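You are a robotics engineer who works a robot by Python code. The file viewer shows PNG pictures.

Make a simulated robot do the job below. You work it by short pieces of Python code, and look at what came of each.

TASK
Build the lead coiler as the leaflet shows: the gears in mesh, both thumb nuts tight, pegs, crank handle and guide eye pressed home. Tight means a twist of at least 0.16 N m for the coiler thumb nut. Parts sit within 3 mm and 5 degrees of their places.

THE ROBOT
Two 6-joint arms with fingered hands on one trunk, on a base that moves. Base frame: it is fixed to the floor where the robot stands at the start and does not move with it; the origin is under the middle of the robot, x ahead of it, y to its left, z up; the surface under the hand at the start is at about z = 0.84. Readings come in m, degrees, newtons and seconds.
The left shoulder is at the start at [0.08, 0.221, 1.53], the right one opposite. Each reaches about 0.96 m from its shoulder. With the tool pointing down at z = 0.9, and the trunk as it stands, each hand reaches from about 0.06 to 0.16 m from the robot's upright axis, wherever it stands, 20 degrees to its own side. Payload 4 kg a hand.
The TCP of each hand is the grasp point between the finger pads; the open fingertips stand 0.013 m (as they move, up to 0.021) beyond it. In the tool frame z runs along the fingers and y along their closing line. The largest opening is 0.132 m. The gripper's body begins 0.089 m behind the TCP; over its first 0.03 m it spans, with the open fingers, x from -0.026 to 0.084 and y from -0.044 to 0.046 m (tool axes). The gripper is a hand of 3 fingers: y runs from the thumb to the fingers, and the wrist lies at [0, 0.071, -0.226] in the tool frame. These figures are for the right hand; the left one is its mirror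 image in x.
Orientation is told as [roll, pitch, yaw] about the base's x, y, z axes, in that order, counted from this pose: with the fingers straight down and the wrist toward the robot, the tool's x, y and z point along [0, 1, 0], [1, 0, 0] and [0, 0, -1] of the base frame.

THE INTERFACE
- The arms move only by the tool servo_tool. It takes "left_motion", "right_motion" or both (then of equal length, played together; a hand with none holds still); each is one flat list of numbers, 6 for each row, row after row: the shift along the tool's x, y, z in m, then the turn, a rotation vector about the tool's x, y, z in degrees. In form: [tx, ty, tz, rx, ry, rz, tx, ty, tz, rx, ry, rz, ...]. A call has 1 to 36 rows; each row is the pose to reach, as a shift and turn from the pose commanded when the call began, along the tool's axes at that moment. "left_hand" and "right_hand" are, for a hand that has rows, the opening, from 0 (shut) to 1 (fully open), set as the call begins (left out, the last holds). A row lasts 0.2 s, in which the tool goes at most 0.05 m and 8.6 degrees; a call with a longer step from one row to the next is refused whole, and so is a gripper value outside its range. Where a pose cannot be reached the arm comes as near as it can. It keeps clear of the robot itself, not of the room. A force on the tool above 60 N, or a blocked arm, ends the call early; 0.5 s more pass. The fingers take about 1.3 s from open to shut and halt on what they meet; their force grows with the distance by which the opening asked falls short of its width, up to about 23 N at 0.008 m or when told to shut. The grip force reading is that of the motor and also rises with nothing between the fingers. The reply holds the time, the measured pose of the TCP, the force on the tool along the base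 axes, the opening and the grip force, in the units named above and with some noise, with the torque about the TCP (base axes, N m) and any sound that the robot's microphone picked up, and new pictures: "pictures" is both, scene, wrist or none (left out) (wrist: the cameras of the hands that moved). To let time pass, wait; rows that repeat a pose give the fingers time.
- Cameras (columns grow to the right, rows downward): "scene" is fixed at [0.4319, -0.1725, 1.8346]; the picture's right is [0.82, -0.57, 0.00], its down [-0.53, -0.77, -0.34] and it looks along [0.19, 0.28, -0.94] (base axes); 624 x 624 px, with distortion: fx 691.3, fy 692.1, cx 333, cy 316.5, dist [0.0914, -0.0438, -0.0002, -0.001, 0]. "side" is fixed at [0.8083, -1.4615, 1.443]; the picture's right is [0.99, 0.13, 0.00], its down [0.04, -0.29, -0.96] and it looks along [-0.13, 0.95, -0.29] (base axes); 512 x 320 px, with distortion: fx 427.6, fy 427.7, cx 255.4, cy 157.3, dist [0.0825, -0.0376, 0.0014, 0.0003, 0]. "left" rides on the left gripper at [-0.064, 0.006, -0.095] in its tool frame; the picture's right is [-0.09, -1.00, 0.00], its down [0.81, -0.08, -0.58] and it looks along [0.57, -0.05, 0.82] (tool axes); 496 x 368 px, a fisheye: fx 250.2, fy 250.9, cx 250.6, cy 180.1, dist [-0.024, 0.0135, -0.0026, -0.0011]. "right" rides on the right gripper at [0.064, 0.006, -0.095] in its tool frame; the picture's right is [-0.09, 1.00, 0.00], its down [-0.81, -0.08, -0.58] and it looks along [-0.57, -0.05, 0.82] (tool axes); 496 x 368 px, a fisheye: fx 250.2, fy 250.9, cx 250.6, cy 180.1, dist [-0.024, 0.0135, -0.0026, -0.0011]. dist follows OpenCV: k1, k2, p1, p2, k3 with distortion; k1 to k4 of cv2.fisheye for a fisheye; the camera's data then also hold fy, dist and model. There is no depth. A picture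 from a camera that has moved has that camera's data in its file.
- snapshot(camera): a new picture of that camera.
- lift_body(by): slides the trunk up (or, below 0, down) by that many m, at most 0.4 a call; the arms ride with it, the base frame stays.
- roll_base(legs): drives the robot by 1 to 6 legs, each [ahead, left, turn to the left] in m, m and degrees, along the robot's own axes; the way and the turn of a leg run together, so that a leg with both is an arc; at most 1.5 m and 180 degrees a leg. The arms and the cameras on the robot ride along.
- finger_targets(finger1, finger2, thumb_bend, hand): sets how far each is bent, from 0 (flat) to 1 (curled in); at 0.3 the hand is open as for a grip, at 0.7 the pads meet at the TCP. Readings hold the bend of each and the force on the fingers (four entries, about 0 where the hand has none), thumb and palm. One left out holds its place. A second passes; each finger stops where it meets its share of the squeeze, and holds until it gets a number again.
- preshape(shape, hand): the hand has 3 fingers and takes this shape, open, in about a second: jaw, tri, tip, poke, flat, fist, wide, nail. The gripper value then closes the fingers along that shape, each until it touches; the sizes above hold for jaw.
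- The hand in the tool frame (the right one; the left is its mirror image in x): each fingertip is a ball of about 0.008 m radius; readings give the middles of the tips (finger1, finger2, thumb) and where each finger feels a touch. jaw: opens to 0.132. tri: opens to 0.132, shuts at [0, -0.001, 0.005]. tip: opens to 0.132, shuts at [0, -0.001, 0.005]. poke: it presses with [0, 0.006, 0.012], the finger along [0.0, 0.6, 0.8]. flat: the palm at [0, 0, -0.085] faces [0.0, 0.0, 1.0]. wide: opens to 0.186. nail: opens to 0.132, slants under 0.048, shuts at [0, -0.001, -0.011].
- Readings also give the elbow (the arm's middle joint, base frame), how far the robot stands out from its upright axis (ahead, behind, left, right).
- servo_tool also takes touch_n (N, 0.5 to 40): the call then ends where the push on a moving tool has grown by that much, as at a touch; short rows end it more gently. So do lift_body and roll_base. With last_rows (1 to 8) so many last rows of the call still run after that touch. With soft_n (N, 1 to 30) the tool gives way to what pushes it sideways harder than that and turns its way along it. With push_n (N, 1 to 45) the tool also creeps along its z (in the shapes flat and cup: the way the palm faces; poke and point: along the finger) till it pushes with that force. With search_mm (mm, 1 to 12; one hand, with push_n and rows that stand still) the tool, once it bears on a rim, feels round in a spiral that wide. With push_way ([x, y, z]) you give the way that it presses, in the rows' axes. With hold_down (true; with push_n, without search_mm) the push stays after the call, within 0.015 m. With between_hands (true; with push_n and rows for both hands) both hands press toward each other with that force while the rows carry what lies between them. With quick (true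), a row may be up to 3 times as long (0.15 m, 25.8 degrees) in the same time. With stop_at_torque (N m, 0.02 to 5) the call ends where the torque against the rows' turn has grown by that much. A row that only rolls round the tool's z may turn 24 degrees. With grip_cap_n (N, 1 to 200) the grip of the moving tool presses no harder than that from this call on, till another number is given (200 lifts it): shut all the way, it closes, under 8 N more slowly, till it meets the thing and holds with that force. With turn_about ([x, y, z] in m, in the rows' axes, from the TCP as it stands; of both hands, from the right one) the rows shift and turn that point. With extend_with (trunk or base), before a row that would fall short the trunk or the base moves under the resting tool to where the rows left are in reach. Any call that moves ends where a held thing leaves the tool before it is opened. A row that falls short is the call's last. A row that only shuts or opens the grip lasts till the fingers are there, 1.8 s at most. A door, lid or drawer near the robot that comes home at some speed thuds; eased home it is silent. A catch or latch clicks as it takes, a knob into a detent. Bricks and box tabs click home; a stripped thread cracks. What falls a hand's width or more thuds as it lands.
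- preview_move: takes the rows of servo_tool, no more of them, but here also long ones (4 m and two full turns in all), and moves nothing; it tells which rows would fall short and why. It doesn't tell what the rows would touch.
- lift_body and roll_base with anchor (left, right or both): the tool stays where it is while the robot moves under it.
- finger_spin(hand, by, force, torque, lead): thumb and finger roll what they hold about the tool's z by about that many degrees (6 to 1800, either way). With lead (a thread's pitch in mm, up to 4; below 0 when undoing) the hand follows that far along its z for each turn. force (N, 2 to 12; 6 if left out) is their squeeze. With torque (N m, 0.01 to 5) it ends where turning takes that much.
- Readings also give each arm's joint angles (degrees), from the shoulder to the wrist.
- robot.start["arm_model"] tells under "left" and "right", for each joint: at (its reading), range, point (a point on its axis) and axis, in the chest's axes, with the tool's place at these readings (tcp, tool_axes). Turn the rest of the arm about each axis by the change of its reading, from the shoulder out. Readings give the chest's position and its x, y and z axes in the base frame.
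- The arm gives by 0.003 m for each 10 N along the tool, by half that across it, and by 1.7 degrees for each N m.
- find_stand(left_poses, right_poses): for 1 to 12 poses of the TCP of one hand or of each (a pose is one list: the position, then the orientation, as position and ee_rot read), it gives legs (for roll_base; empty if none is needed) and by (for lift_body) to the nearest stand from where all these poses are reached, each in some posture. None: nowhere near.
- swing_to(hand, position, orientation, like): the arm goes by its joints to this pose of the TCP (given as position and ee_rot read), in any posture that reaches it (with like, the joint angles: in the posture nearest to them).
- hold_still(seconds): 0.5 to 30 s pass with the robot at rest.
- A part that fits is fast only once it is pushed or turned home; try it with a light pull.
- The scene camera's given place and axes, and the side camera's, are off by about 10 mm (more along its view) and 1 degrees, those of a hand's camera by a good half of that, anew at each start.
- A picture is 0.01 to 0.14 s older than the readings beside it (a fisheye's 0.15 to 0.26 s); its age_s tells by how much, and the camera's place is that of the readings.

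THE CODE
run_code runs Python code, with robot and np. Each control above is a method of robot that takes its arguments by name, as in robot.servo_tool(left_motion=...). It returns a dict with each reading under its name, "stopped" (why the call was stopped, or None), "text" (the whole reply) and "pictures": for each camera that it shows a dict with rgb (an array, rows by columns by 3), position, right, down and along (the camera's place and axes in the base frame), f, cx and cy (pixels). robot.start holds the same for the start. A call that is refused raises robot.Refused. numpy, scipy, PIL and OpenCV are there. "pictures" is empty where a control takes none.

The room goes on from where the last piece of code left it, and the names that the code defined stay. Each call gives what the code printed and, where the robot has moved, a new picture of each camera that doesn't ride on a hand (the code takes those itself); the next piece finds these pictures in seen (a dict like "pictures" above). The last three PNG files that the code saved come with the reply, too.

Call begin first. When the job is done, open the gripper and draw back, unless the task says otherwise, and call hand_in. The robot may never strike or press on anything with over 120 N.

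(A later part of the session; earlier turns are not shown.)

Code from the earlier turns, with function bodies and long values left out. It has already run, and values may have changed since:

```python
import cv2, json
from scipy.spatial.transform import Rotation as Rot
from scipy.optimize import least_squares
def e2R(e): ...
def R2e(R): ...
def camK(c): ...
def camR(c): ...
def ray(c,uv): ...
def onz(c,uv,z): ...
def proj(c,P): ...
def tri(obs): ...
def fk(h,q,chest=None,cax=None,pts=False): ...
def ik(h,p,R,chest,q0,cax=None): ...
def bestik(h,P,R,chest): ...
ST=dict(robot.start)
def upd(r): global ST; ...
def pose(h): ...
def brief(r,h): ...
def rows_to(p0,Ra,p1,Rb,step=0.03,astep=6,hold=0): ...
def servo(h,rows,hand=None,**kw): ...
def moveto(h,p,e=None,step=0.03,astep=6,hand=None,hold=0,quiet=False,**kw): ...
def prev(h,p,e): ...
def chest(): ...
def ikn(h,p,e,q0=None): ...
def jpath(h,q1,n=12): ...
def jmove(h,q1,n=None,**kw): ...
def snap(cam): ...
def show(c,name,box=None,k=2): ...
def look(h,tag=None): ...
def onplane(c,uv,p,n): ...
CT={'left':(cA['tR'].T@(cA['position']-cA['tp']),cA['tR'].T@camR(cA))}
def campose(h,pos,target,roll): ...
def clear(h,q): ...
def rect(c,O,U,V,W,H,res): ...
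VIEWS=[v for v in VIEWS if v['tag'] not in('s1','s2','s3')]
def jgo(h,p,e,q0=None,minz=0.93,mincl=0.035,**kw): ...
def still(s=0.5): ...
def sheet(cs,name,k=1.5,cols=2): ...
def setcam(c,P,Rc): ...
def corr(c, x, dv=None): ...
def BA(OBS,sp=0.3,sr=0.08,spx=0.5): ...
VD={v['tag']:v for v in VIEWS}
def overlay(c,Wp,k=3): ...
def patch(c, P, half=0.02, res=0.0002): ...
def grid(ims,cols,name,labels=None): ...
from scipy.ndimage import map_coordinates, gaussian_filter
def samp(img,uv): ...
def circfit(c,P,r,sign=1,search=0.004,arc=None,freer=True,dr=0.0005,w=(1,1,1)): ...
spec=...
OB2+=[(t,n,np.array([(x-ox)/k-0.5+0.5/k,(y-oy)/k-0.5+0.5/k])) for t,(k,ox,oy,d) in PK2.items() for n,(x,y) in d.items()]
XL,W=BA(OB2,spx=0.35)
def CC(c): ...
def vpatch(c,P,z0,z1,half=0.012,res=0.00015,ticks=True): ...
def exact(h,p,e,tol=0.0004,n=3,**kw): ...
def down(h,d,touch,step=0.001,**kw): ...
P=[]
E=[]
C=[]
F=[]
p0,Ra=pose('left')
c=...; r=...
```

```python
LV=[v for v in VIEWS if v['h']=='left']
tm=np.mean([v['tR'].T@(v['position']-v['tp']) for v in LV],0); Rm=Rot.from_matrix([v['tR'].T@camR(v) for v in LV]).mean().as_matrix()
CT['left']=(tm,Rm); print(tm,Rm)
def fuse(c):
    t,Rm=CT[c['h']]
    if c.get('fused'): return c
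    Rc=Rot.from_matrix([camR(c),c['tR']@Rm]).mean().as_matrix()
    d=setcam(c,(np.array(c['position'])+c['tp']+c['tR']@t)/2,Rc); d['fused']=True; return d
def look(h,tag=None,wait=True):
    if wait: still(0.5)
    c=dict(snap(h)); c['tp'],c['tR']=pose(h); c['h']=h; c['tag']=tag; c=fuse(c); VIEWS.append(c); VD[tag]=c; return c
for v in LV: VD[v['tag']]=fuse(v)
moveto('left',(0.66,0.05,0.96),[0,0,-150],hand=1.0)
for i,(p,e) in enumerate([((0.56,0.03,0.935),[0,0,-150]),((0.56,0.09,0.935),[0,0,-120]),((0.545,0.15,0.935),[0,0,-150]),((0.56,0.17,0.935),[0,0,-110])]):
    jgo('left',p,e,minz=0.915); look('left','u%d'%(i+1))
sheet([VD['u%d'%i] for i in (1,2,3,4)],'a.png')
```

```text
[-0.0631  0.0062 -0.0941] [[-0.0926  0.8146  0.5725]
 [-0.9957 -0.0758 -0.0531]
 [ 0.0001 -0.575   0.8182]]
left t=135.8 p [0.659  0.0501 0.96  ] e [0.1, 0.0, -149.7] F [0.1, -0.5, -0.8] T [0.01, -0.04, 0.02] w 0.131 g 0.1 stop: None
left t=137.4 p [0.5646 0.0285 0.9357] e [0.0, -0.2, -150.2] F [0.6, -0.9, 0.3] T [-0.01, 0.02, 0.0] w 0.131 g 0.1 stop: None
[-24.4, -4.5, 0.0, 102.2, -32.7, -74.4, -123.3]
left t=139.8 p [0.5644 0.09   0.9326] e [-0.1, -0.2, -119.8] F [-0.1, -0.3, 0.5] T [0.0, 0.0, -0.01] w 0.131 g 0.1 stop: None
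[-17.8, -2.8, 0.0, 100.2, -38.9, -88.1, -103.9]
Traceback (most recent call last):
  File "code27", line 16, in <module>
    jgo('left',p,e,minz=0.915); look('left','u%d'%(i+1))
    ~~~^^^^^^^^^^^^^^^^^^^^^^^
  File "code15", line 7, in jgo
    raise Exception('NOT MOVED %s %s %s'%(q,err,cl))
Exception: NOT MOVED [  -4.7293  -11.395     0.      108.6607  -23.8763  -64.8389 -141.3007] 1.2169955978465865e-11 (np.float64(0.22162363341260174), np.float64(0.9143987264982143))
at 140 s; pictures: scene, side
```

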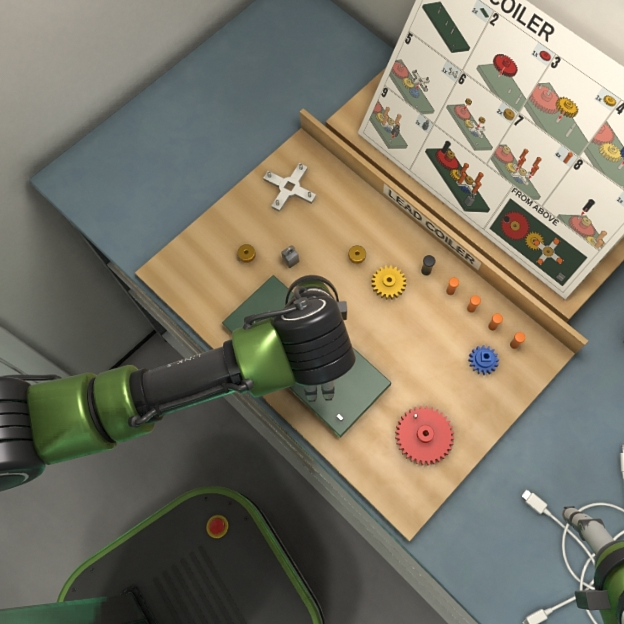

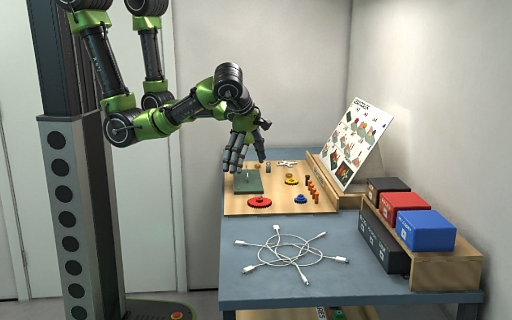

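```python
def chk(h,p,e):
    p0,Ra=pose(h); Rb=Ra if e is None else (e if np.ndim(e)==2 else e2R(e)); q=ST[h+'_joint angles']
    rv=Rot.from_matrix(Ra.T@Rb).as_rotvec()
    for s in np.linspace(0.2,1,5):
        q,err=ikn(h,p0+(np.array(p)-p0)*s,Ra@Rot.from_rotvec(rv*s).as_matrix(),q)
        if err>1.5: raise Exception('unreachable %s %s %s'%(s,q,err))
def go(h,p,e=None,**kw):
    chk(h,p,e); r=moveto(h,p,e,**kw)
    if r['stopped'] and 'touch_n' not in kw: raise Exception(r['stopped'])
    if 'short' in r['text']: print([l for l in r['text'].split('\n') if 'short' in l])
    return r
for i,(p,e) in enumerate([((0.545,0.15,0.935),[0,0,-150]),((0.56,0.17,0.935),[0,0,-110])]):
    go('left',p,e); look('left','u%d'%(i+3))
sheet([VD['u%d'%i] for i in (1,2,3,4)],'a.png')
```

```text
left t=142.2 p [0.5455 0.1506 0.9356] e [-0.2, -0.2, -149.8] F [0.0, 0.3, 0.1] T [0.0, 0.0, 0.02] w 0.131 g 0.1 stop: None
left t=144.6 p [0.5595 0.1697 0.9348] e [0.0, 0.1, -110.2] F [0.4, 0.6, -0.5] T [0.01, 0.01, 0.02] w 0.131 g 0.1 stop: None
at 145 s; pictures: scene, side, a.png
```

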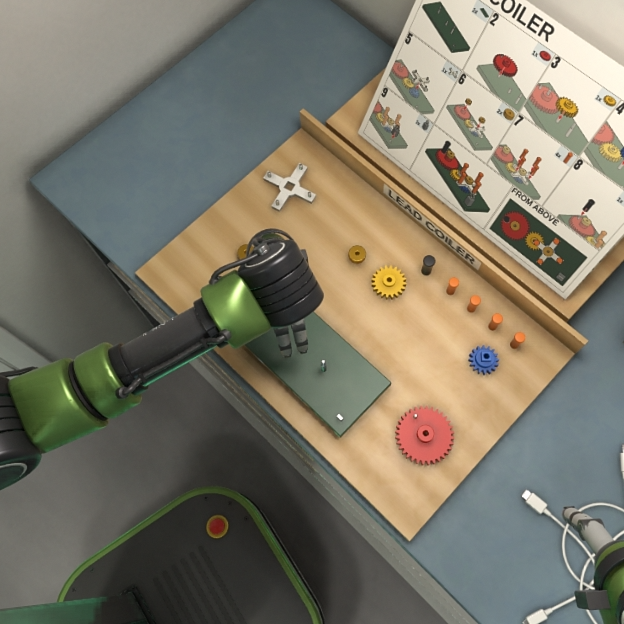

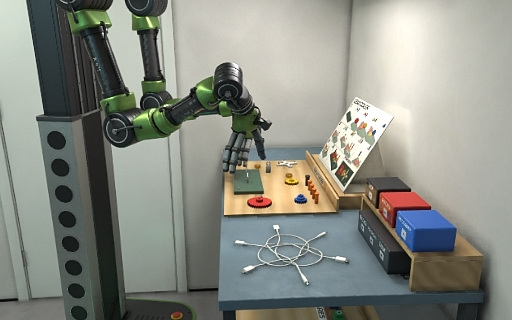

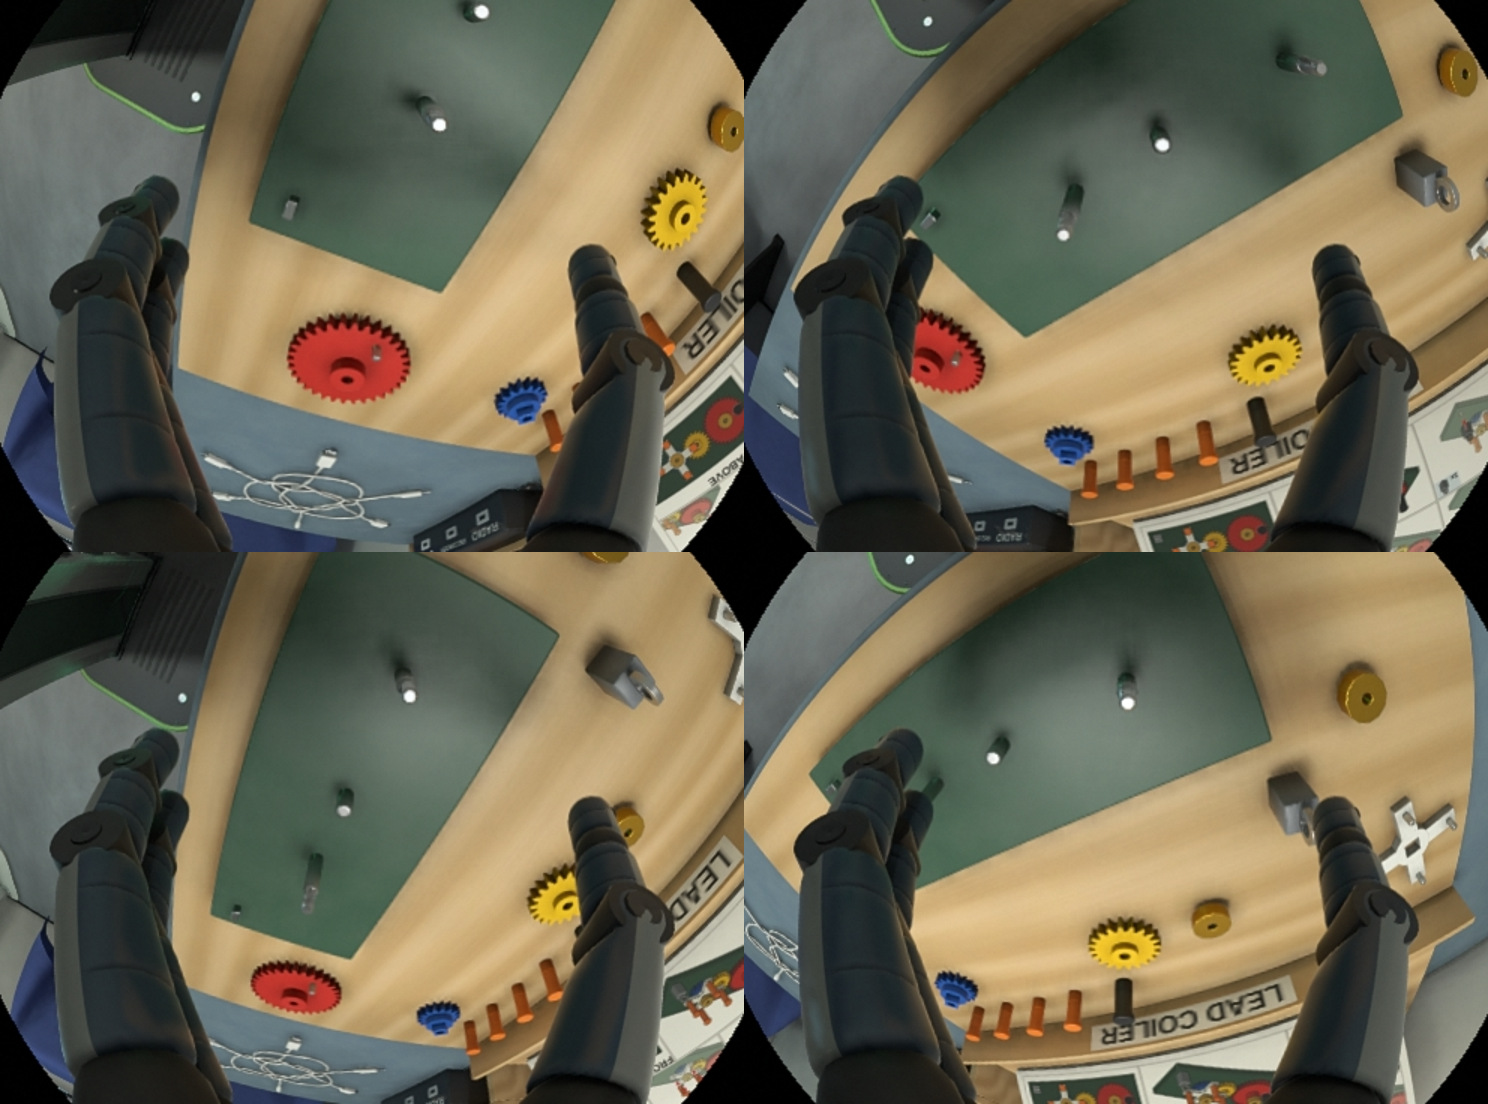

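```python
PL=np.array([0.5525,0.1045,-78.53,0.2485,0.1065,0.8648]) # cx,cy,angle,len,wid,ztop
def pframe(PL):
    a=np.radians(PL[2]); ua=np.array([np.cos(a),np.sin(a),0]); un=np.array([-np.sin(a),np.cos(a),0]); return np.array([PL[0],PL[1],PL[5]]),ua,un
def edgegeo(PL,k):
    o,ua,un=pframe(PL)
    return [(o+ua*PL[3]/2,un,ua,PL[4]/2),(o-ua*PL[3]/2,un,-ua,PL[4]/2),(o+un*PL[4]/2,ua,un,PL[3]/2),(o-un*PL[4]/2,ua,-un,PL[3]/2)][k]
def plate_edges(c,PL,rng=4):
    out=[]; img=c['rgb']
    for k in range(4):
        m,t,n,hl=edgegeo(PL,k)
        if (c['position']-m)@n>-0.005: continue
        for s in np.arange(-hl+0.005,hl-0.004,0.005):
            P=m+t*s; uv=proj(c,P)
            if not(8<uv[0]<488 and 8<uv[1]<360) or np.hypot(uv[0]-250,uv[1]-180)>235: continue
            tt=proj(c,P+t*0.001)-uv; tt/=np.linalg.norm(tt); nn=np.array([tt[1],-tt[0]])
            if nn@(proj(c,P+n*0.001)-uv)<0: nn=-nn
            ss=np.arange(-rng-3,rng+3.01,0.25)
            pr=np.mean([samp(img,uv+ss[:,None]*nn+tt*j) for j in(-1,0,1)],0)
            a,b=pr[:6].mean(0),pr[-6:].mean(0)
            if not(a[1]>a[0]+8 and a[1]>a[2]+3 and b[0]>b[2]+40 and b[0]>a[0]+50 and 0.68<b[1]/b[0]<0.92 and b[2]/b[0]>0.35): continue
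            L=pr@[0.5,0.4,0.1]; g=np.gradient(gaussian_filter(L,1.5)); i=np.argmax(g[8:-8])+8
            w=np.clip(g[i-6:i+7]-0.3*g[i],0,None); s0=(w@ss[i-6:i+7])/w.sum()
            out.append((k,uv+nn*s0))
    return out
def edge_res(c,PL,E):
    if not E: return np.zeros(0)
    d=ray(c,np.array([e[1] for e in E])); G=[edgegeo(PL,k) for k in range(4)]; N=[]
    for m,t,n,hl in G:
        w=np.cross(t,m-c['position']); N.append(w/np.linalg.norm(w))
    return np.einsum('ij,ij->i',d,np.array([N[e[0]] for e in E]))*250
def glint(c,uv,r=7):
    x,y=int(round(uv[0])),int(round(uv[1])); p=c['rgb'][y-r:y+r+1,x-r:x+r+1].astype(float).min(2)
    w=np.clip((p-150)/(p.max()-150),0,1); Y,X=np.mgrid[y-r:y+r+1,x-r:x+r+1]
    return np.array([(w*X).sum(),(w*Y).sum()])/w.sum(),p.max()
OB3=[o for o in OB2 if o[1] not in('c1','c2','c3','c4','ax2','tab')]
for t,n in [('u1','ax3'),('u1','ax2'),('u2','ax2'),('u2','ax3'),('u3','ax1'),('u3','ax2'),('u4','ax1'),('u4','ax2'),('t1','ax2'),('t1','ax3')]:
    c=CC(VD[t]); uv,mx=glint(c,proj(c,W[n])); print(t,n,uv-proj(c,W[n]),mx); OB3.append((t,n,uv))
for t,n,p,k in [('s1','ax1',(526,511),3),('s3','ax1',(662,728),3),('s2','ax1',(80,492),3),('u2','ax1',(1320-744,68),1.5),('s1','ax3',(924,607),3),('s3','ax3',(882,862),3),('s1','ax2',(764,523),3),('s6','ax2',(174,96),1.5)]:
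    OB3.append((t,n,np.array(p)/k-0.5+0.5/k))
for t,ns in dict(u1=['red','yel'],u2=['yel','nutA'],u4=['nutA','yel','nutB'],touch=['yel']).items():
    for n in ns:
        c=CC(VD[t]); Q,rr,sc=circfit(c,W[n],spec[n][0]); OB3.append((t,n,proj(c,Q)))
tags=sorted({o[0] for o in OB3})
EDG={t:plate_edges(CC(VD[t]),PL) for t in tags}; print({t:len(e) for t,e in EDG.items()})
def BA2(OBS,EDG,PL,sp=0.4,sr=0.08,spx=0.35,se=0.6):
    names=sorted({n for t,n,u_ in OBS}); tags=sorted({t for t,n,u_ in OBS}); P0=np.array([W[n] for n in names])*1000
    by={t:([names.index(n) for t2,n,uv in OBS if t2==t],np.array([uv for t2,n,uv in OBS if t2==t])) for t in tags}
    sc=np.array([1e3,1e3,1,1e3,1e3,1e3]); N=12+3*len(names)
    def f(x,raw=False):
        P=x[12:N].reshape(-1,3)*1e-3; D=x[N:].reshape(-1,6); r=[]; pl=x[6:12]/sc
        for i,t in enumerate(tags):
            c=corr(VD[t],x[:6],D[i]); r.append((proj(c,P[by[t][0]])-by[t][1]).ravel()/spx); r.append(edge_res(c,pl,EDG[t])/se)
        if raw: return r
        return np.r_[np.concatenate(r),(D/np.r_[[sp]*3,[sr]*3]).ravel(),x[:3]/6,x[3:6]/0.6]
    s=least_squares(f,np.r_[XL,PL*sc,P0.ravel(),np.zeros(6*len(tags))],loss='soft_l1',f_scale=2,max_nfev=15)
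    sd=np.sqrt(np.diag(np.linalg.inv(s.jac.T@s.jac))); print('mount',s.x[:6],'sd',sd[:6]); print('plate',s.x[6:12],sd[6:12])
    r=f(s.x,True); D=s.x[N:].reshape(-1,6)
    for i,t in enumerate(tags): print(t,'pts %.2f edge %.2f'%(np.sqrt(np.mean(r[2*i]**2))*spx,np.sqrt(np.mean(r[2*i+1]**2))*se if len(r[2*i+1]) else 0),D[i].round(2))
    Wn={n:s.x[12+3*i:15+3*i]*1e-3 for i,n in enumerate(names)}
    for i,n in enumerate(names): print(n,Wn[n],sd[12+3*i:15+3*i].round(2))
    return s.x[:6],s.x[6:12]/sc,Wn,dict(zip(tags,D))
XL,PL,Wn,DV=BA2(OB3,EDG,PL); W.update(Wn)
o,ua,un=pframe(PL)
for n in('ax1','ax2','ax3','tab'): print(n,(np.array([ua,un,[0,0,1]])@(W[n]-o)*1000).round(2))
```

```text
u1 ax3 [1.448  0.9722] 253.0
u1 ax2 [0.4089 0.06  ] 250.0
u2 ax2 [1.2112 0.2494] 249.0
u2 ax3 [1.357 1.732] 238.0
u3 ax1 [1.9641 0.1056] 251.0
u3 ax2 [ 0.5597 -0.8882] 227.0
u4 ax1 [2.1732 0.0497] 255.0
u4 ax2 [ 0.6304 -1.2106] 254.0
t1 ax2 [0.0881 0.3989] 255.0
t1 ax3 [0.2568 1.4043] 249.0
{'A': 85, 's1': 79, 's10': 32, 's11': 28, 's2': 49, 's3': 68, 's4': 20, 's5': 68, 's6': 54, 's7': 34, 's8': 86, 't1': 87, 't2': 4, 't3': 14, 't4': 46, 't6': 21, 'touch': 11, 'u1': 56, 'u2': 74, 'u3': 110, 'u4': 69}
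mount [-0.8039  2.9652  3.0831  0.4804 -0.0546 -0.2179] sd [0.2081 0.5673 0.7914 0.044  0.0499 0.0602]
plate [552.0355 105.1559 -78.6532 250.5907 110.8269 865.8526] [0.196  0.1924 0.0724 0.3228 0.2101 0.9775]
A pts 0.19 edge 0.08 [-0.12 -0.07  0.67 -0.06  0.1   0.03]
s1 pts 0.33 edge 0.13 [ 0.06 -0.16 -0.17 -0.03  0.07 -0.03]
s10 pts 0.19 edge 0.13 [ 0.21 -0.08 -0.45  0.01 -0.04  0.06]
s11 pts 0.09 edge 0.13 [-0.13 -0.09 -0.3   0.06 -0.04 -0.02]
s2 pts 0.32 edge 0.98 [ 0.04 -0.03  0.06  0.    0.03  0.02]
s3 pts 0.43 edge 0.08 [-0.09  0.03  0.09  0.06  0.02 -0.02]
s4 pts 0.12 edge 0.06 [ 0.04  0.08 -0.18  0.03  0.01 -0.02]
s5 pts 0.26 edge 0.09 [-0.23  0.11  0.54  0.01  0.03 -0.08]
s6 pts 0.34 edge 0.11 [ 0.33  0.24  0.41  0.05 -0.01  0.01]
s7 pts 0.11 edge 1.46 [-0.12 -0.25  0.22 -0.06  0.03  0.01]
s8 pts 0.15 edge 0.10 [-0.23 -0.04  0.2  -0.    0.03  0.01]
t1 pts 0.24 edge 0.69 [ 0.22  0.13 -0.04  0.07 -0.02  0.07]
t2 pts 0.21 edge 0.04 [-0.17  0.09 -0.45 -0.01  0.03 -0.01]
t3 pts 0.09 edge 0.09 [-0.18 -0.09  0.15 -0.01  0.01  0.03]
t4 pts 0.20 edge 0.10 [-0.12  0.42  0.02  0.12  0.01 -0.02]
t6 pts 0.18 edge 0.12 [ 0.1   0.    0.03 -0.01 -0.05 -0.04]
touch pts 0.08 edge 0.08 [-0.3   0.09 -0.34  0.01  0.02 -0.  ]
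u1 pts 0.18 edge 0.10 [ 0.07  0.32 -0.4   0.02  0.04 -0.02]
u2 pts 0.15 edge 0.30 [-0.01 -0.15 -0.28 -0.01 -0.02 -0.02]
u3 pts 0.20 edge 0.25 [ 0.04 -0.11  0.64  0.05 -0.04 -0.03]
u4 pts 0.17 edge 0.56 [ 0.91 -0.41 -0.21 -0.   -0.08  0.1 ]
ax1 [0.5382 0.1759 0.9012] [0.24 0.24 0.99]
ax2 [0.5512 0.1118 0.8826] [0.22 0.21 1.  ]
ax3 [0.5602 0.0673 0.9077] [0.23 0.24 1.03]
blue [ 0.7665 -0.0547  0.8775] [0.28 0.35 1.07]
handle [0.7859 0.1115 0.8905] [0.24 0.24 0.99]
nutA [0.5675 0.2952 0.8658] [0.33 0.34 0.99]
nutB [0.7102 0.1939 0.8652] [0.22 0.22 0.99]
p1 [0.7953 0.0625 0.8892] [0.25 0.25 0.99]
p2 [0.8038 0.0215 0.8893] [0.33 0.37 1.06]
p3 [ 0.8121 -0.0197  0.8893] [0.43 0.46 1.19]
p4 [ 0.8213 -0.0619  0.8871] [0.84 1.02 1.75]
red [ 0.6255 -0.0941  0.8717] [0.3  0.39 1.04]
yel [0.7243 0.1279 0.8676] [0.19 0.2  0.98]
ax1 [-72.09   0.4   35.34]
ax2 [-6.72  0.48 16.76]
ax3 [38.76  0.55 41.88]
tab [106.62 -35.82   5.94]
at 145 s; pictures: none, as the robot has not moved
```

```python
def CV(t): return corr(VD[t],XL,DV.get(t))
ZB=0.852
def teeth(c,P,r0,r1,ch,Ns=range(12,45)):
    th=np.linspace(0,2*np.pi,720,endpoint=False); rs=np.linspace(r0,r1,5)
    Q=np.array(P)+np.stack([np.outer(rs,np.cos(th)),np.outer(rs,np.sin(th)),np.zeros((5,720))],-1)
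    im=samp(c['rgb'],proj(c,Q.reshape(-1,3)).reshape(5,720,2)); s=ch(im).mean(0); s=s-s.mean()
    F={N:(s*np.exp(1j*N*th)).mean() for N in Ns}; N=max(F,key=lambda n:abs(F[n]))
    return N,round(np.degrees(np.angle(F[N]))/N%(360/N),2),round(abs(F[N]),1)
chr_=lambda im: im[...,0]-im[...,1]
chy=lambda im: im[...,1]-im[...,2]
chb=lambda im: im[...,2]-0.5*im[...,0]
ims=[];lb=[]
for n,ts,r0,r1,ch in [('red',['t3','s2','t2','s6'],0.038,0.042,chr_),('yel',['s5','s10','t2','s4'],0.023,0.027,chy),('blue',['s7','s2','t6','t3'],0.018,0.022,chb)]:
    for t in ts:
        P=np.r_[W[n][:2],ZB+0.010]; print(n,t,teeth(CV(t),P,r0,r1,ch))
        im=patch(CV(t),P,0.048,0.00025); cv2.circle(im,(192,192),2,(0,255,255),-1); cv2.circle(im,(192,192),int((r1+0.0005)/0.00025),(0,255,255),1); ims.append(im); lb.append(n+t)
grid(ims,4,'a.png',lb)
```

```text
red t3 (32, np.float64(4.09), np.float64(9.4))
red s2 (32, np.float64(4.06), np.float64(6.3))
red t2 (32, np.float64(4.05), np.float64(8.7))
red s6 (32, np.float64(4.08), np.float64(10.0))
yel s5 (20, np.float64(11.02), np.float64(12.2))
yel s10 (20, np.float64(11.1), np.float64(12.1))
yel t2 (20, np.float64(11.22), np.float64(11.1))
yel s4 (20, np.float64(11.11), np.float64(11.8))
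blue s7 (16, np.float64(9.19), np.float64(15.2))
blue s2 (16, np.float64(9.27), np.float64(17.3))
blue t6 (16, np.float64(9.29), np.float64(11.7))
blue t3 (16, np.float64(9.25), np.float64(8.6))
at 145 s; pictures: a.png
```

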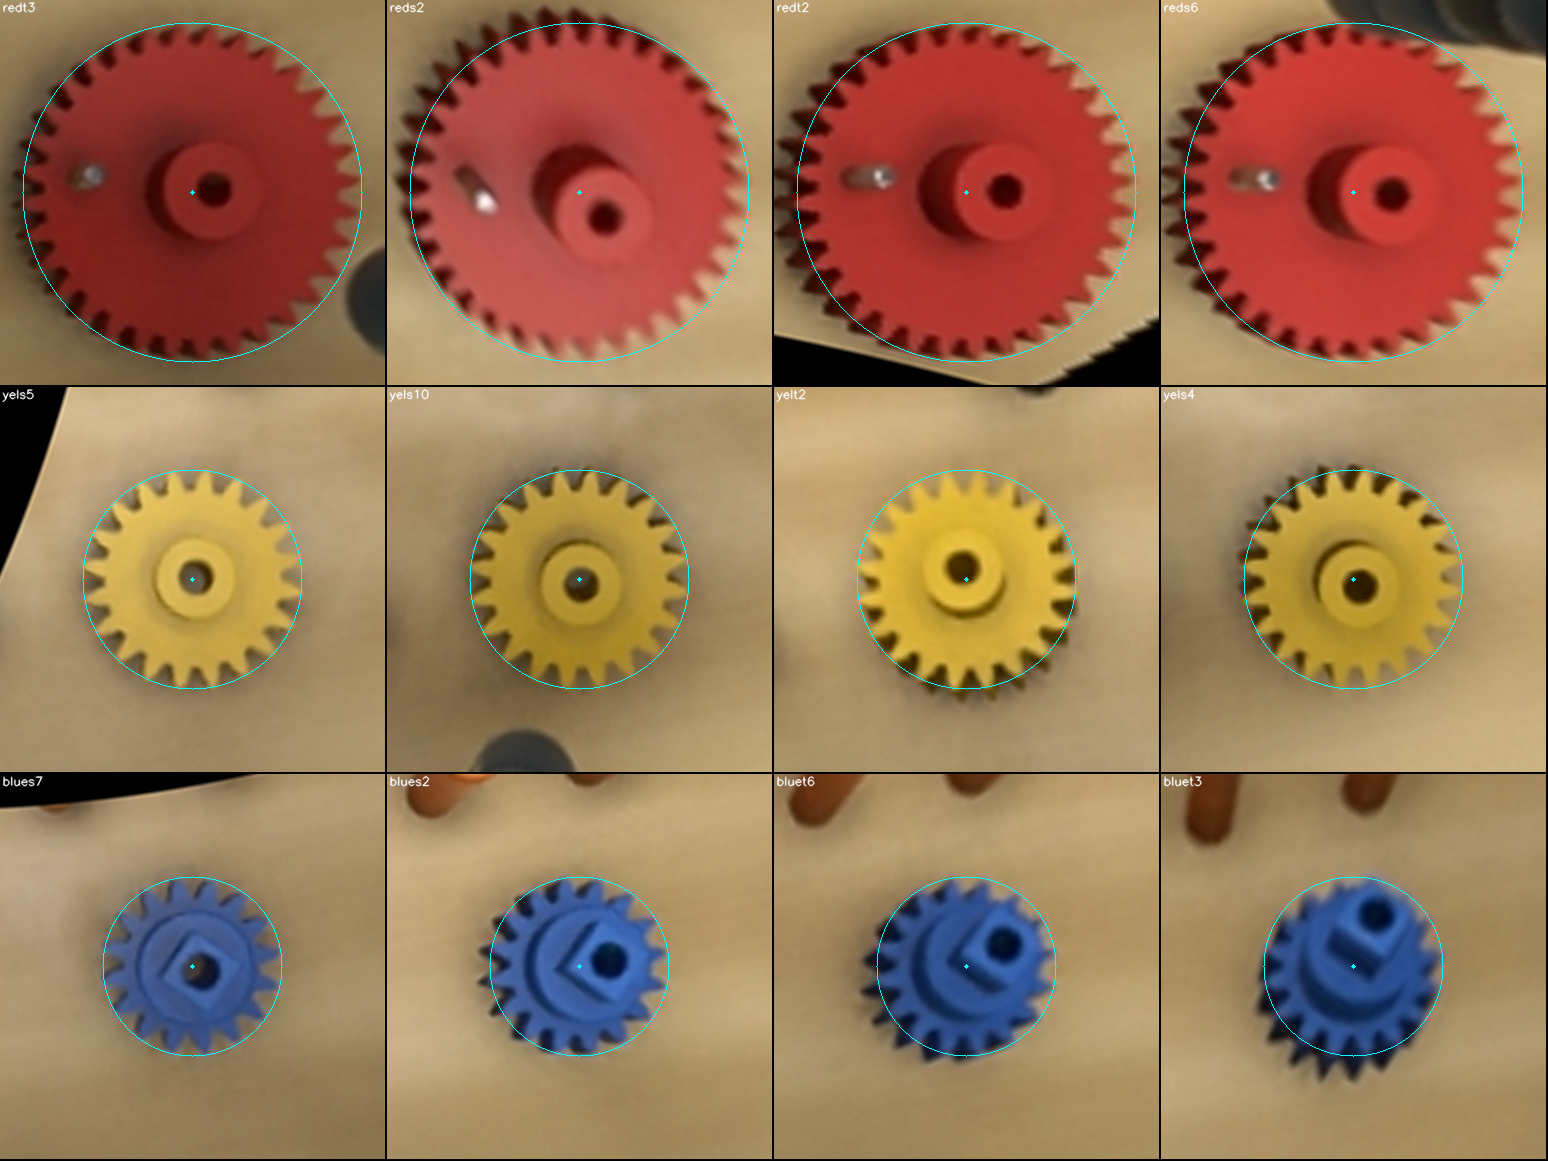

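```python
def toolof(c):
    # TCP pose that belongs to a corrected camera pose
    t,Rm=CT[c['h']]; X=XL if c['h']=='left' else XR
    t2=t+Rm@X[:3]*1e-3; R2=Rm@Rot.from_rotvec(X[3:6],degrees=True).as_matrix()
    R=camR(c)@R2.T; return np.array(c['position'])-R@t2,R
def resect(c,pts=(),sp=0.4,sr=0.08,verbose=True):
    E=plate_edges(c,PL)
    def f(d):
        cc=corr(c,np.zeros(6),d); r=[edge_res(cc,PL,E)/0.5,d/np.r_[[sp]*3,[sr]*3]]
        for P,uv in pts: r.append((proj(cc,P)-uv)/0.35)
        return np.concatenate(r)
    s=least_squares(f,np.zeros(6),loss='soft_l1',f_scale=1.5)
    if verbose: print('resect',np.bincount([e[0] for e in E],minlength=4),s.x.round(2),'med res %.2f'%(np.median(np.abs(s.fun[:len(E)]))*0.5 if E else 0))
    return corr(c,np.zeros(6),s.x)
def rel(h,d,dyaw=0,step=0.01,astep=5,Rto=None,hand=None,hold=0,about=None,quiet=False,**kw):
    p0,Ra=pose(h); Rb=Rot.from_euler('z',dyaw,degrees=True).as_matrix()@Ra if Rto is None else Rto
    r=servo(h,rows_to(p0,Ra,p0+np.array(d),Rb,step,astep,hold),hand,**kw)
    if not quiet or r['stopped']: brief(r,h)
    return r
go('left',(0.57,0.1,0.96),[0,0,-130])
go('left',np.r_[W['red'][:2],0.96],[0,0,-159.05],hand=0.82)
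go('left',np.r_[W['red'][:2],0.895],[0,0,-159.05])
c=CC(look('left','red0')); Q,rr,sc=circfit(c,W['red'],0.0042); p,R=toolof(c); print(Q,rr,p,R2e(R),(Q-p)*1000)
show(c,'l.png')
```

```text
left t=146.4 p [0.5697 0.0992 0.96  ] e [-0.1, 0.2, -130.1] F [0.5, -0.5, -0.8] T [0.01, -0.01, 0.02] w 0.131 g 0.0 stop: None
left t=148.5 p [ 0.6261 -0.0951  0.9612] e [0.1, 0.0, -158.8] F [-1.0, -1.4, 0.2] T [0.0, 0.01, 0.01] w 0.1079 g 0.1 stop: None
left t=149.6 p [ 0.625  -0.0929  0.8949] e [0.1, -0.2, -159.2] F [-0.9, 0.0, 0.1] T [0.01, 0.0, -0.01] w 0.1079 g 0.1 stop: None
[ 0.6257 -0.0938  0.8717] 4.276785772417652 [ 0.6254 -0.0926  0.8949] [   0.1517   -0.086  -159.196 ] [  0.2741  -1.1504 -23.1716]
at 150 s; pictures: scene, side, l.png
```

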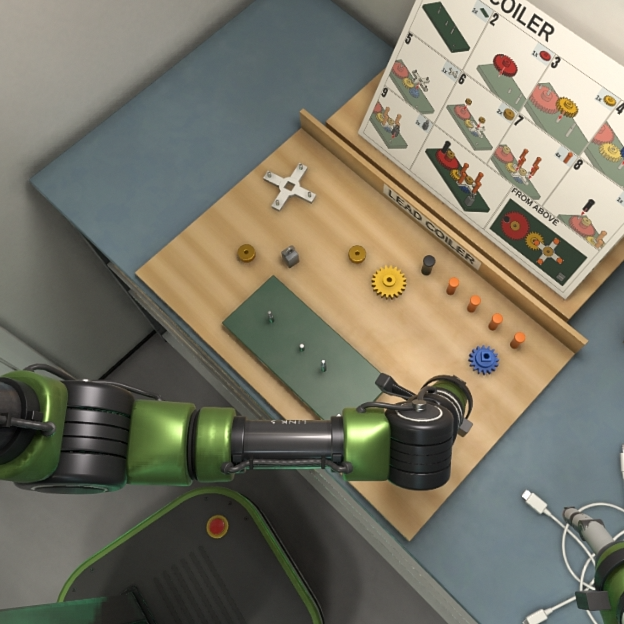

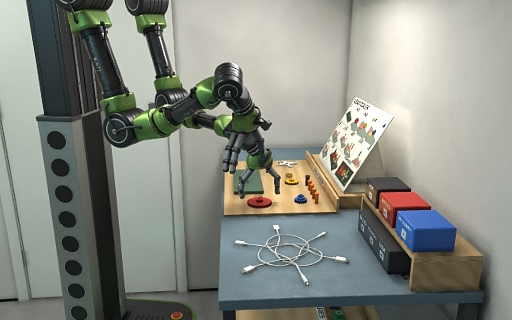

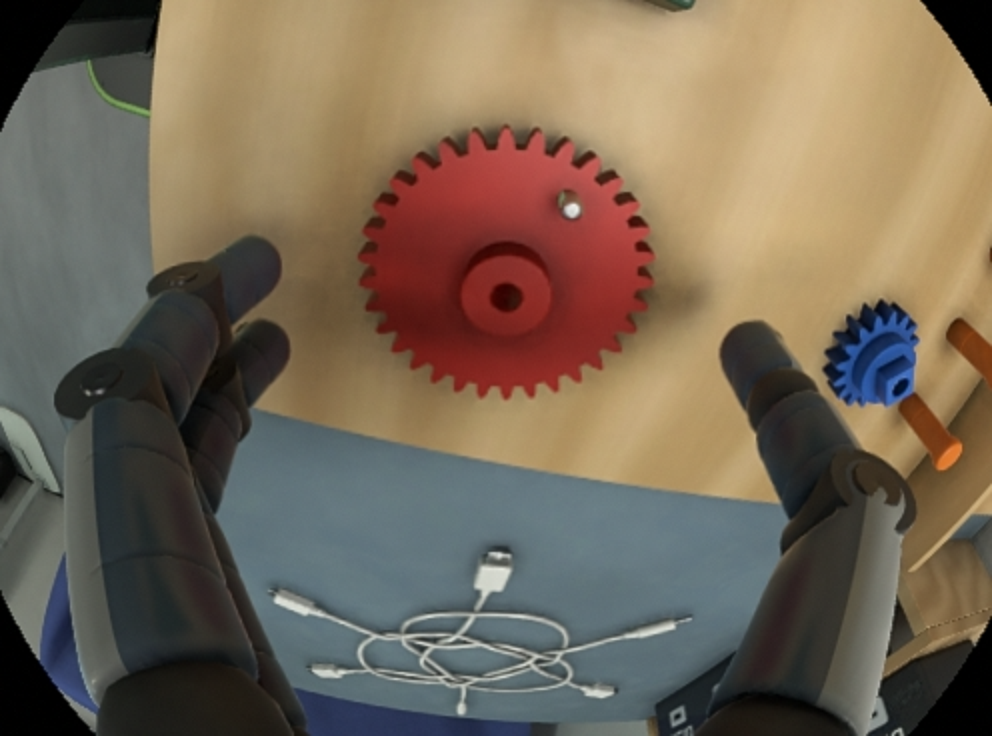

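```python
d=Q-p-R@[0,0.0006,0]; d[2]=-0.022
rel('left',d,Rto=e2R([0,0,-159.05]),hand=0.76)
r=down('left',0.012,2.0,step=0.0006); print(r['left_finger forces'],r.get('left_touch'))
c=CC(look('left','red1')); Q,rr,sc=circfit(c,W['red'],0.0042); p,R=toolof(c); print(Q,rr,p,R2e(R),R.T@(Q-p)*1000)
r=servo('left',[0.]*36,hand=0.0,grip_cap_n=12); brief(r,'left'); print(r['left_finger forces'],r['left_fingertips'],r.get('left_touch'))
c=CC(look('left','red2')); Q,rr,sc=circfit(c,W['red'],0.0042); p,R=toolof(c); print(Q,rr,p,R2e(R),R.T@(Q-p)*1000)
show(c,'l.png')
```

```text
left t=151.3 p [ 0.6266 -0.0937  0.8711] e [0.1, -0.2, -159.2] F [-0.1, 0.1, 0.6] T [0.0, -0.02, -0.04] w 0.1006 g 0.0 stop: None
left t=155.1 p [ 0.6266 -0.0941  0.8661] e [0.1, -0.2, -159.2] F [1.1, -0.3, -0.2] T [-0.04, -0.01, 0.0] w 0.0999 g 0.0 stop: stopped in row 17 (left hand): the force on the tool changed by as much as was asked; the commanded pose now lies on the row's line, as far along as the tool got
[0.0, 0.1, 0.0, 0.1, 0.0, 0.0] None
[ 0.6259 -0.0937  0.8717] 4.284427578090558 [ 0.6266 -0.0939  0.8661] [   0.1616   -0.1465 -159.1459] [-0.4313  0.6332 -5.6235]
left t=157.5 p [ 0.6268 -0.0939  0.8663] e [0.1, -0.2, -159.2] F [-0.4, -0.1, 2.2] T [-0.02, 0.08, -0.03] w 0.076 g 12.2 stop: None
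[6.8, 6.5, 0.0, 0.1, 12.6, 0.1] [[-0.0118, 0.0461, 0.0057], [0.0121, 0.047, 0.0047], [-0.0008, -0.0469, 0.0047]] [[-0.0128, 0.0411, 0.0065], [0.0102, 0.041, 0.0065], [0.0012, -0.0424, 0.0045]]
[ 0.626  -0.0935  0.8717] 4.26505385126863 [ 0.6267 -0.0939  0.8664] [   0.104    -0.2472 -159.1429] [-0.6142  0.4829 -5.3364]
at 158 s; pictures: scene, side, l.png
```

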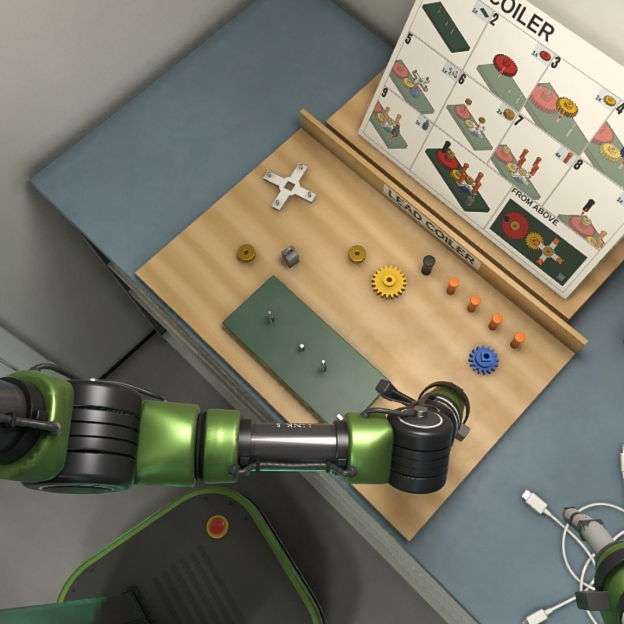

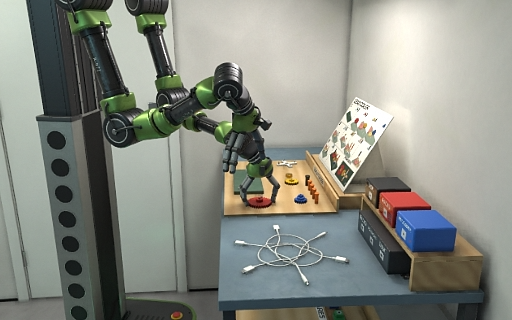

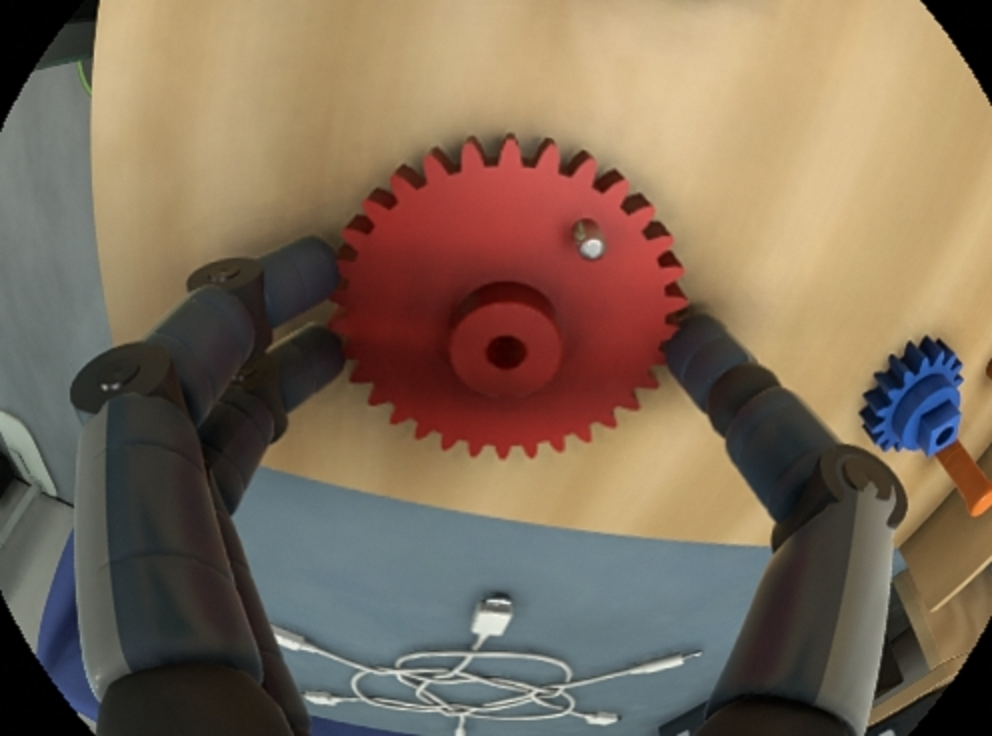

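```python
c_before=c
rel('left',[0,0,0.012],step=0.003); rel('left',[0,0,0.06],step=0.01)
c=CC(look('left','red3'))
def inhand(c,t,r,**kw):
    p,R=toolof(c); Q,rr,sc=circfit(c,p+R@np.array(t),r,**kw); return R.T@(Q-p),rr
HR,rr=inhand(c,[-0.0006,0.0005,-0.0055],0.0042); print(HR*1000,rr)
def diffimg(a,b,name,box=(130,40,380,260),k=4):
    A=a['rgb'].astype(float).mean(2); B=b['rgb'].astype(float).mean(2)
    show(np.clip(np.stack([A,B,B],-1)*1.5,0,255).astype(np.uint8),name,box,k)
diffimg(c_before,c,'d.png'); show(c,'l.png'); print(ST['left_finger forces'],ST['left_width'])
```

```text
left t=159.7 p [ 0.6253 -0.0944  0.8781] e [0.2, -0.1, -159.2] F [-0.4, -0.6, -1.5] T [0.0, 0.01, -0.01] w 0.076 g 11.9 stop: None
left t=161.6 p [ 0.6258 -0.0941  0.9376] e [0.2, -0.1, -159.2] F [-0.3, 0.2, -0.2] T [0.02, -0.02, 0.04] w 0.076 g 11.9 stop: None
[-1.1459  0.4109 -5.5014] 4.273822566908896
[6.2, 6.1, 0.1, 0.0, 13.0, 0.0] 0.076
at 162 s; pictures: scene, side, d.png, l.png
```

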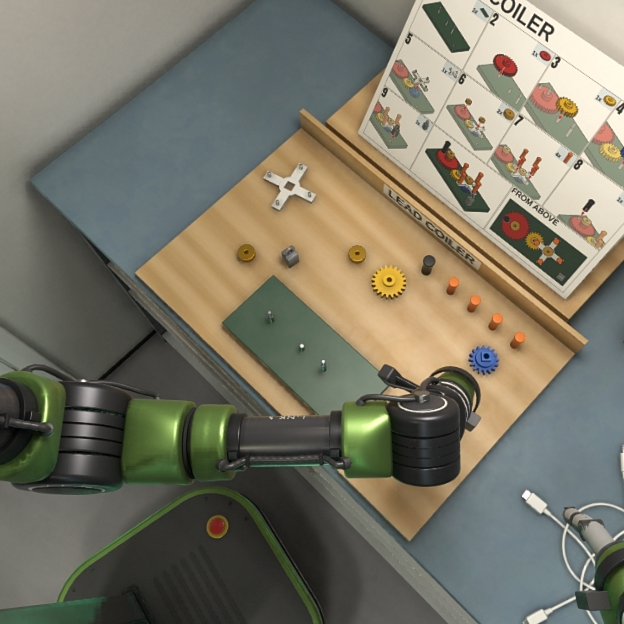

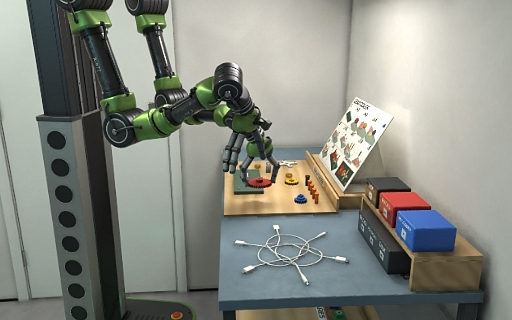

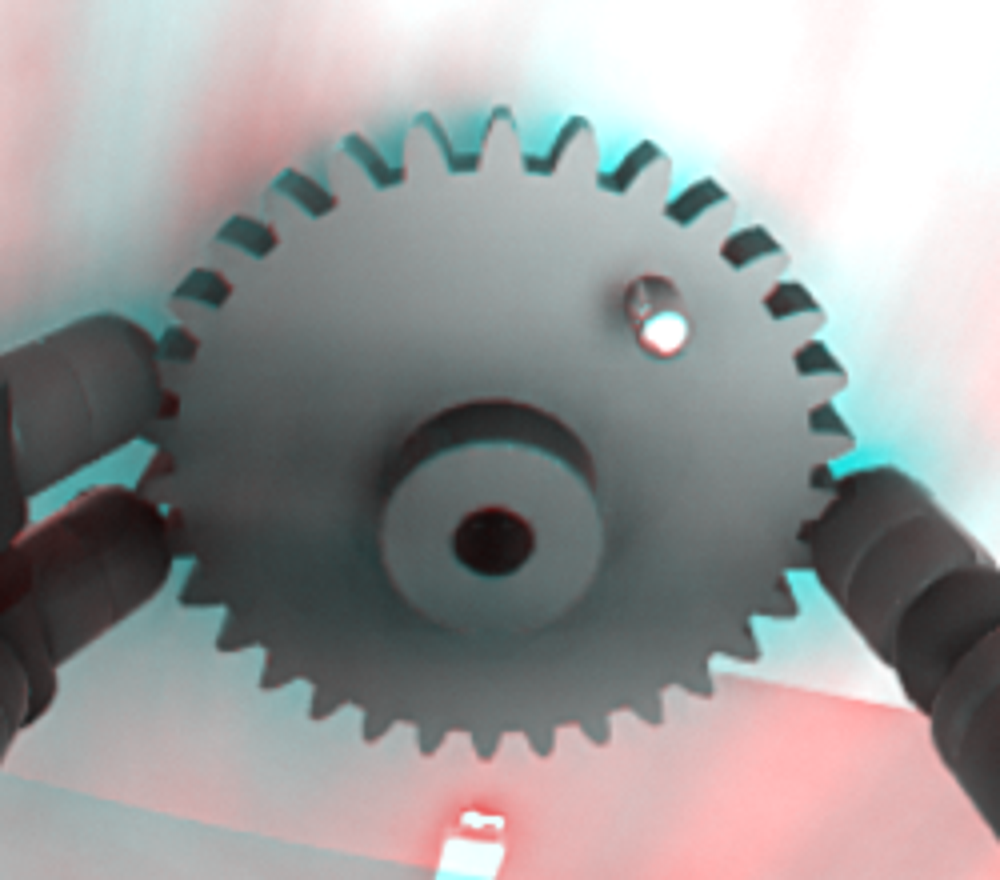

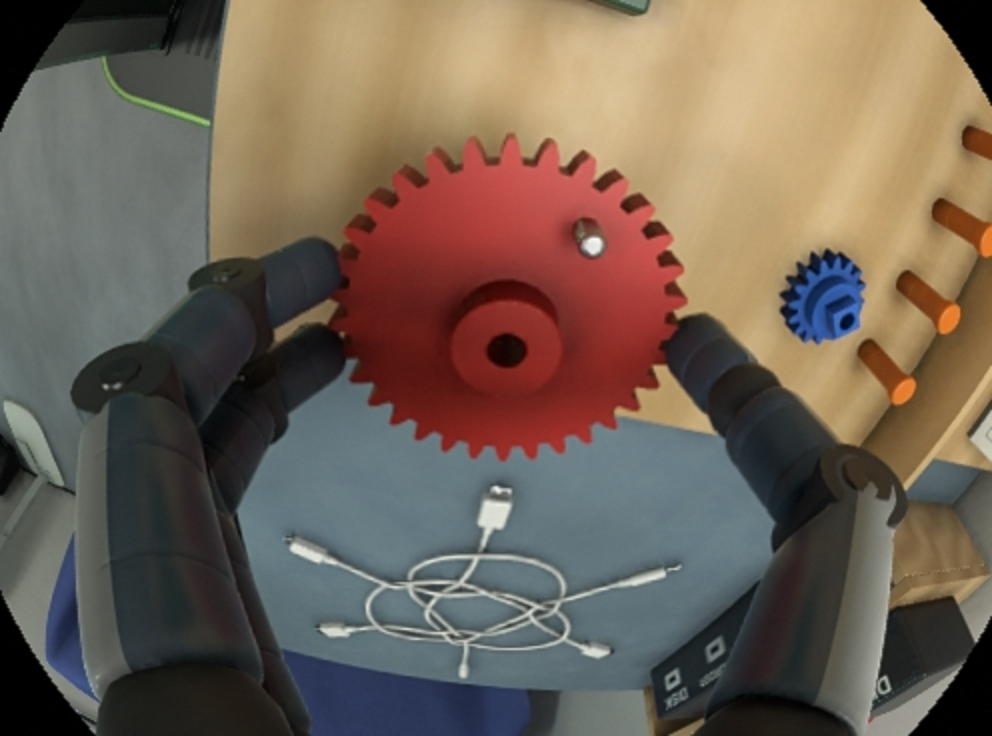

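```python
HR=np.array([-0.00095,0.0004,-0.0055])
Rp=e2R([0,0,-140.5])
go('left',np.r_[W['ax1'][:2]-(Rp@HR)[:2],0.94],Rp,step=0.02,astep=4)
rel('left',[0,0,0.921-pose('left')[0][2]],step=0.005)
def align(tgt,H,tag,r=None,**kw):
    c=resect(CC(look('left',tag))); p,R=toolof(c)
    if r: 
        H2,rr=inhand(c,H,r,**kw); print('in hand',H2*1000,rr)
    err=np.array(tgt)-(p+R@H); print('tcp',p,R2e(R),'err mm',err*1000); return c,err
c,err=align(W['ax1'],HR,'red4',0.0042); show(c,'l.png')
```

```text
left t=165.6 p [0.5392 0.1742 0.9413] e [0.0, 0.2, -140.7] F [-0.3, -0.2, -0.8] T [0.0, -0.03, 0.02] w 0.0759 g 12.3 stop: None
left t=167.1 p [0.5396 0.1764 0.9205] e [-0.1, 0.3, -140.7] F [0.0, 0.1, -0.7] T [-0.01, -0.01, -0.01] w 0.0759 g 12.3 stop: None
resect [19  0 26  3] [-0.98  0.42  0.1   0.09  0.04  0.09] med res 0.09
in hand [-1.2755  0.3297 -5.4981] 4.3101121401057485
tcp [0.5378 0.1766 0.9208] [  -0.2571    0.3531 -140.5495] err mm [  1.3537  -1.0964 -25.1281]
at 168 s; pictures: scene, side, l.png
```

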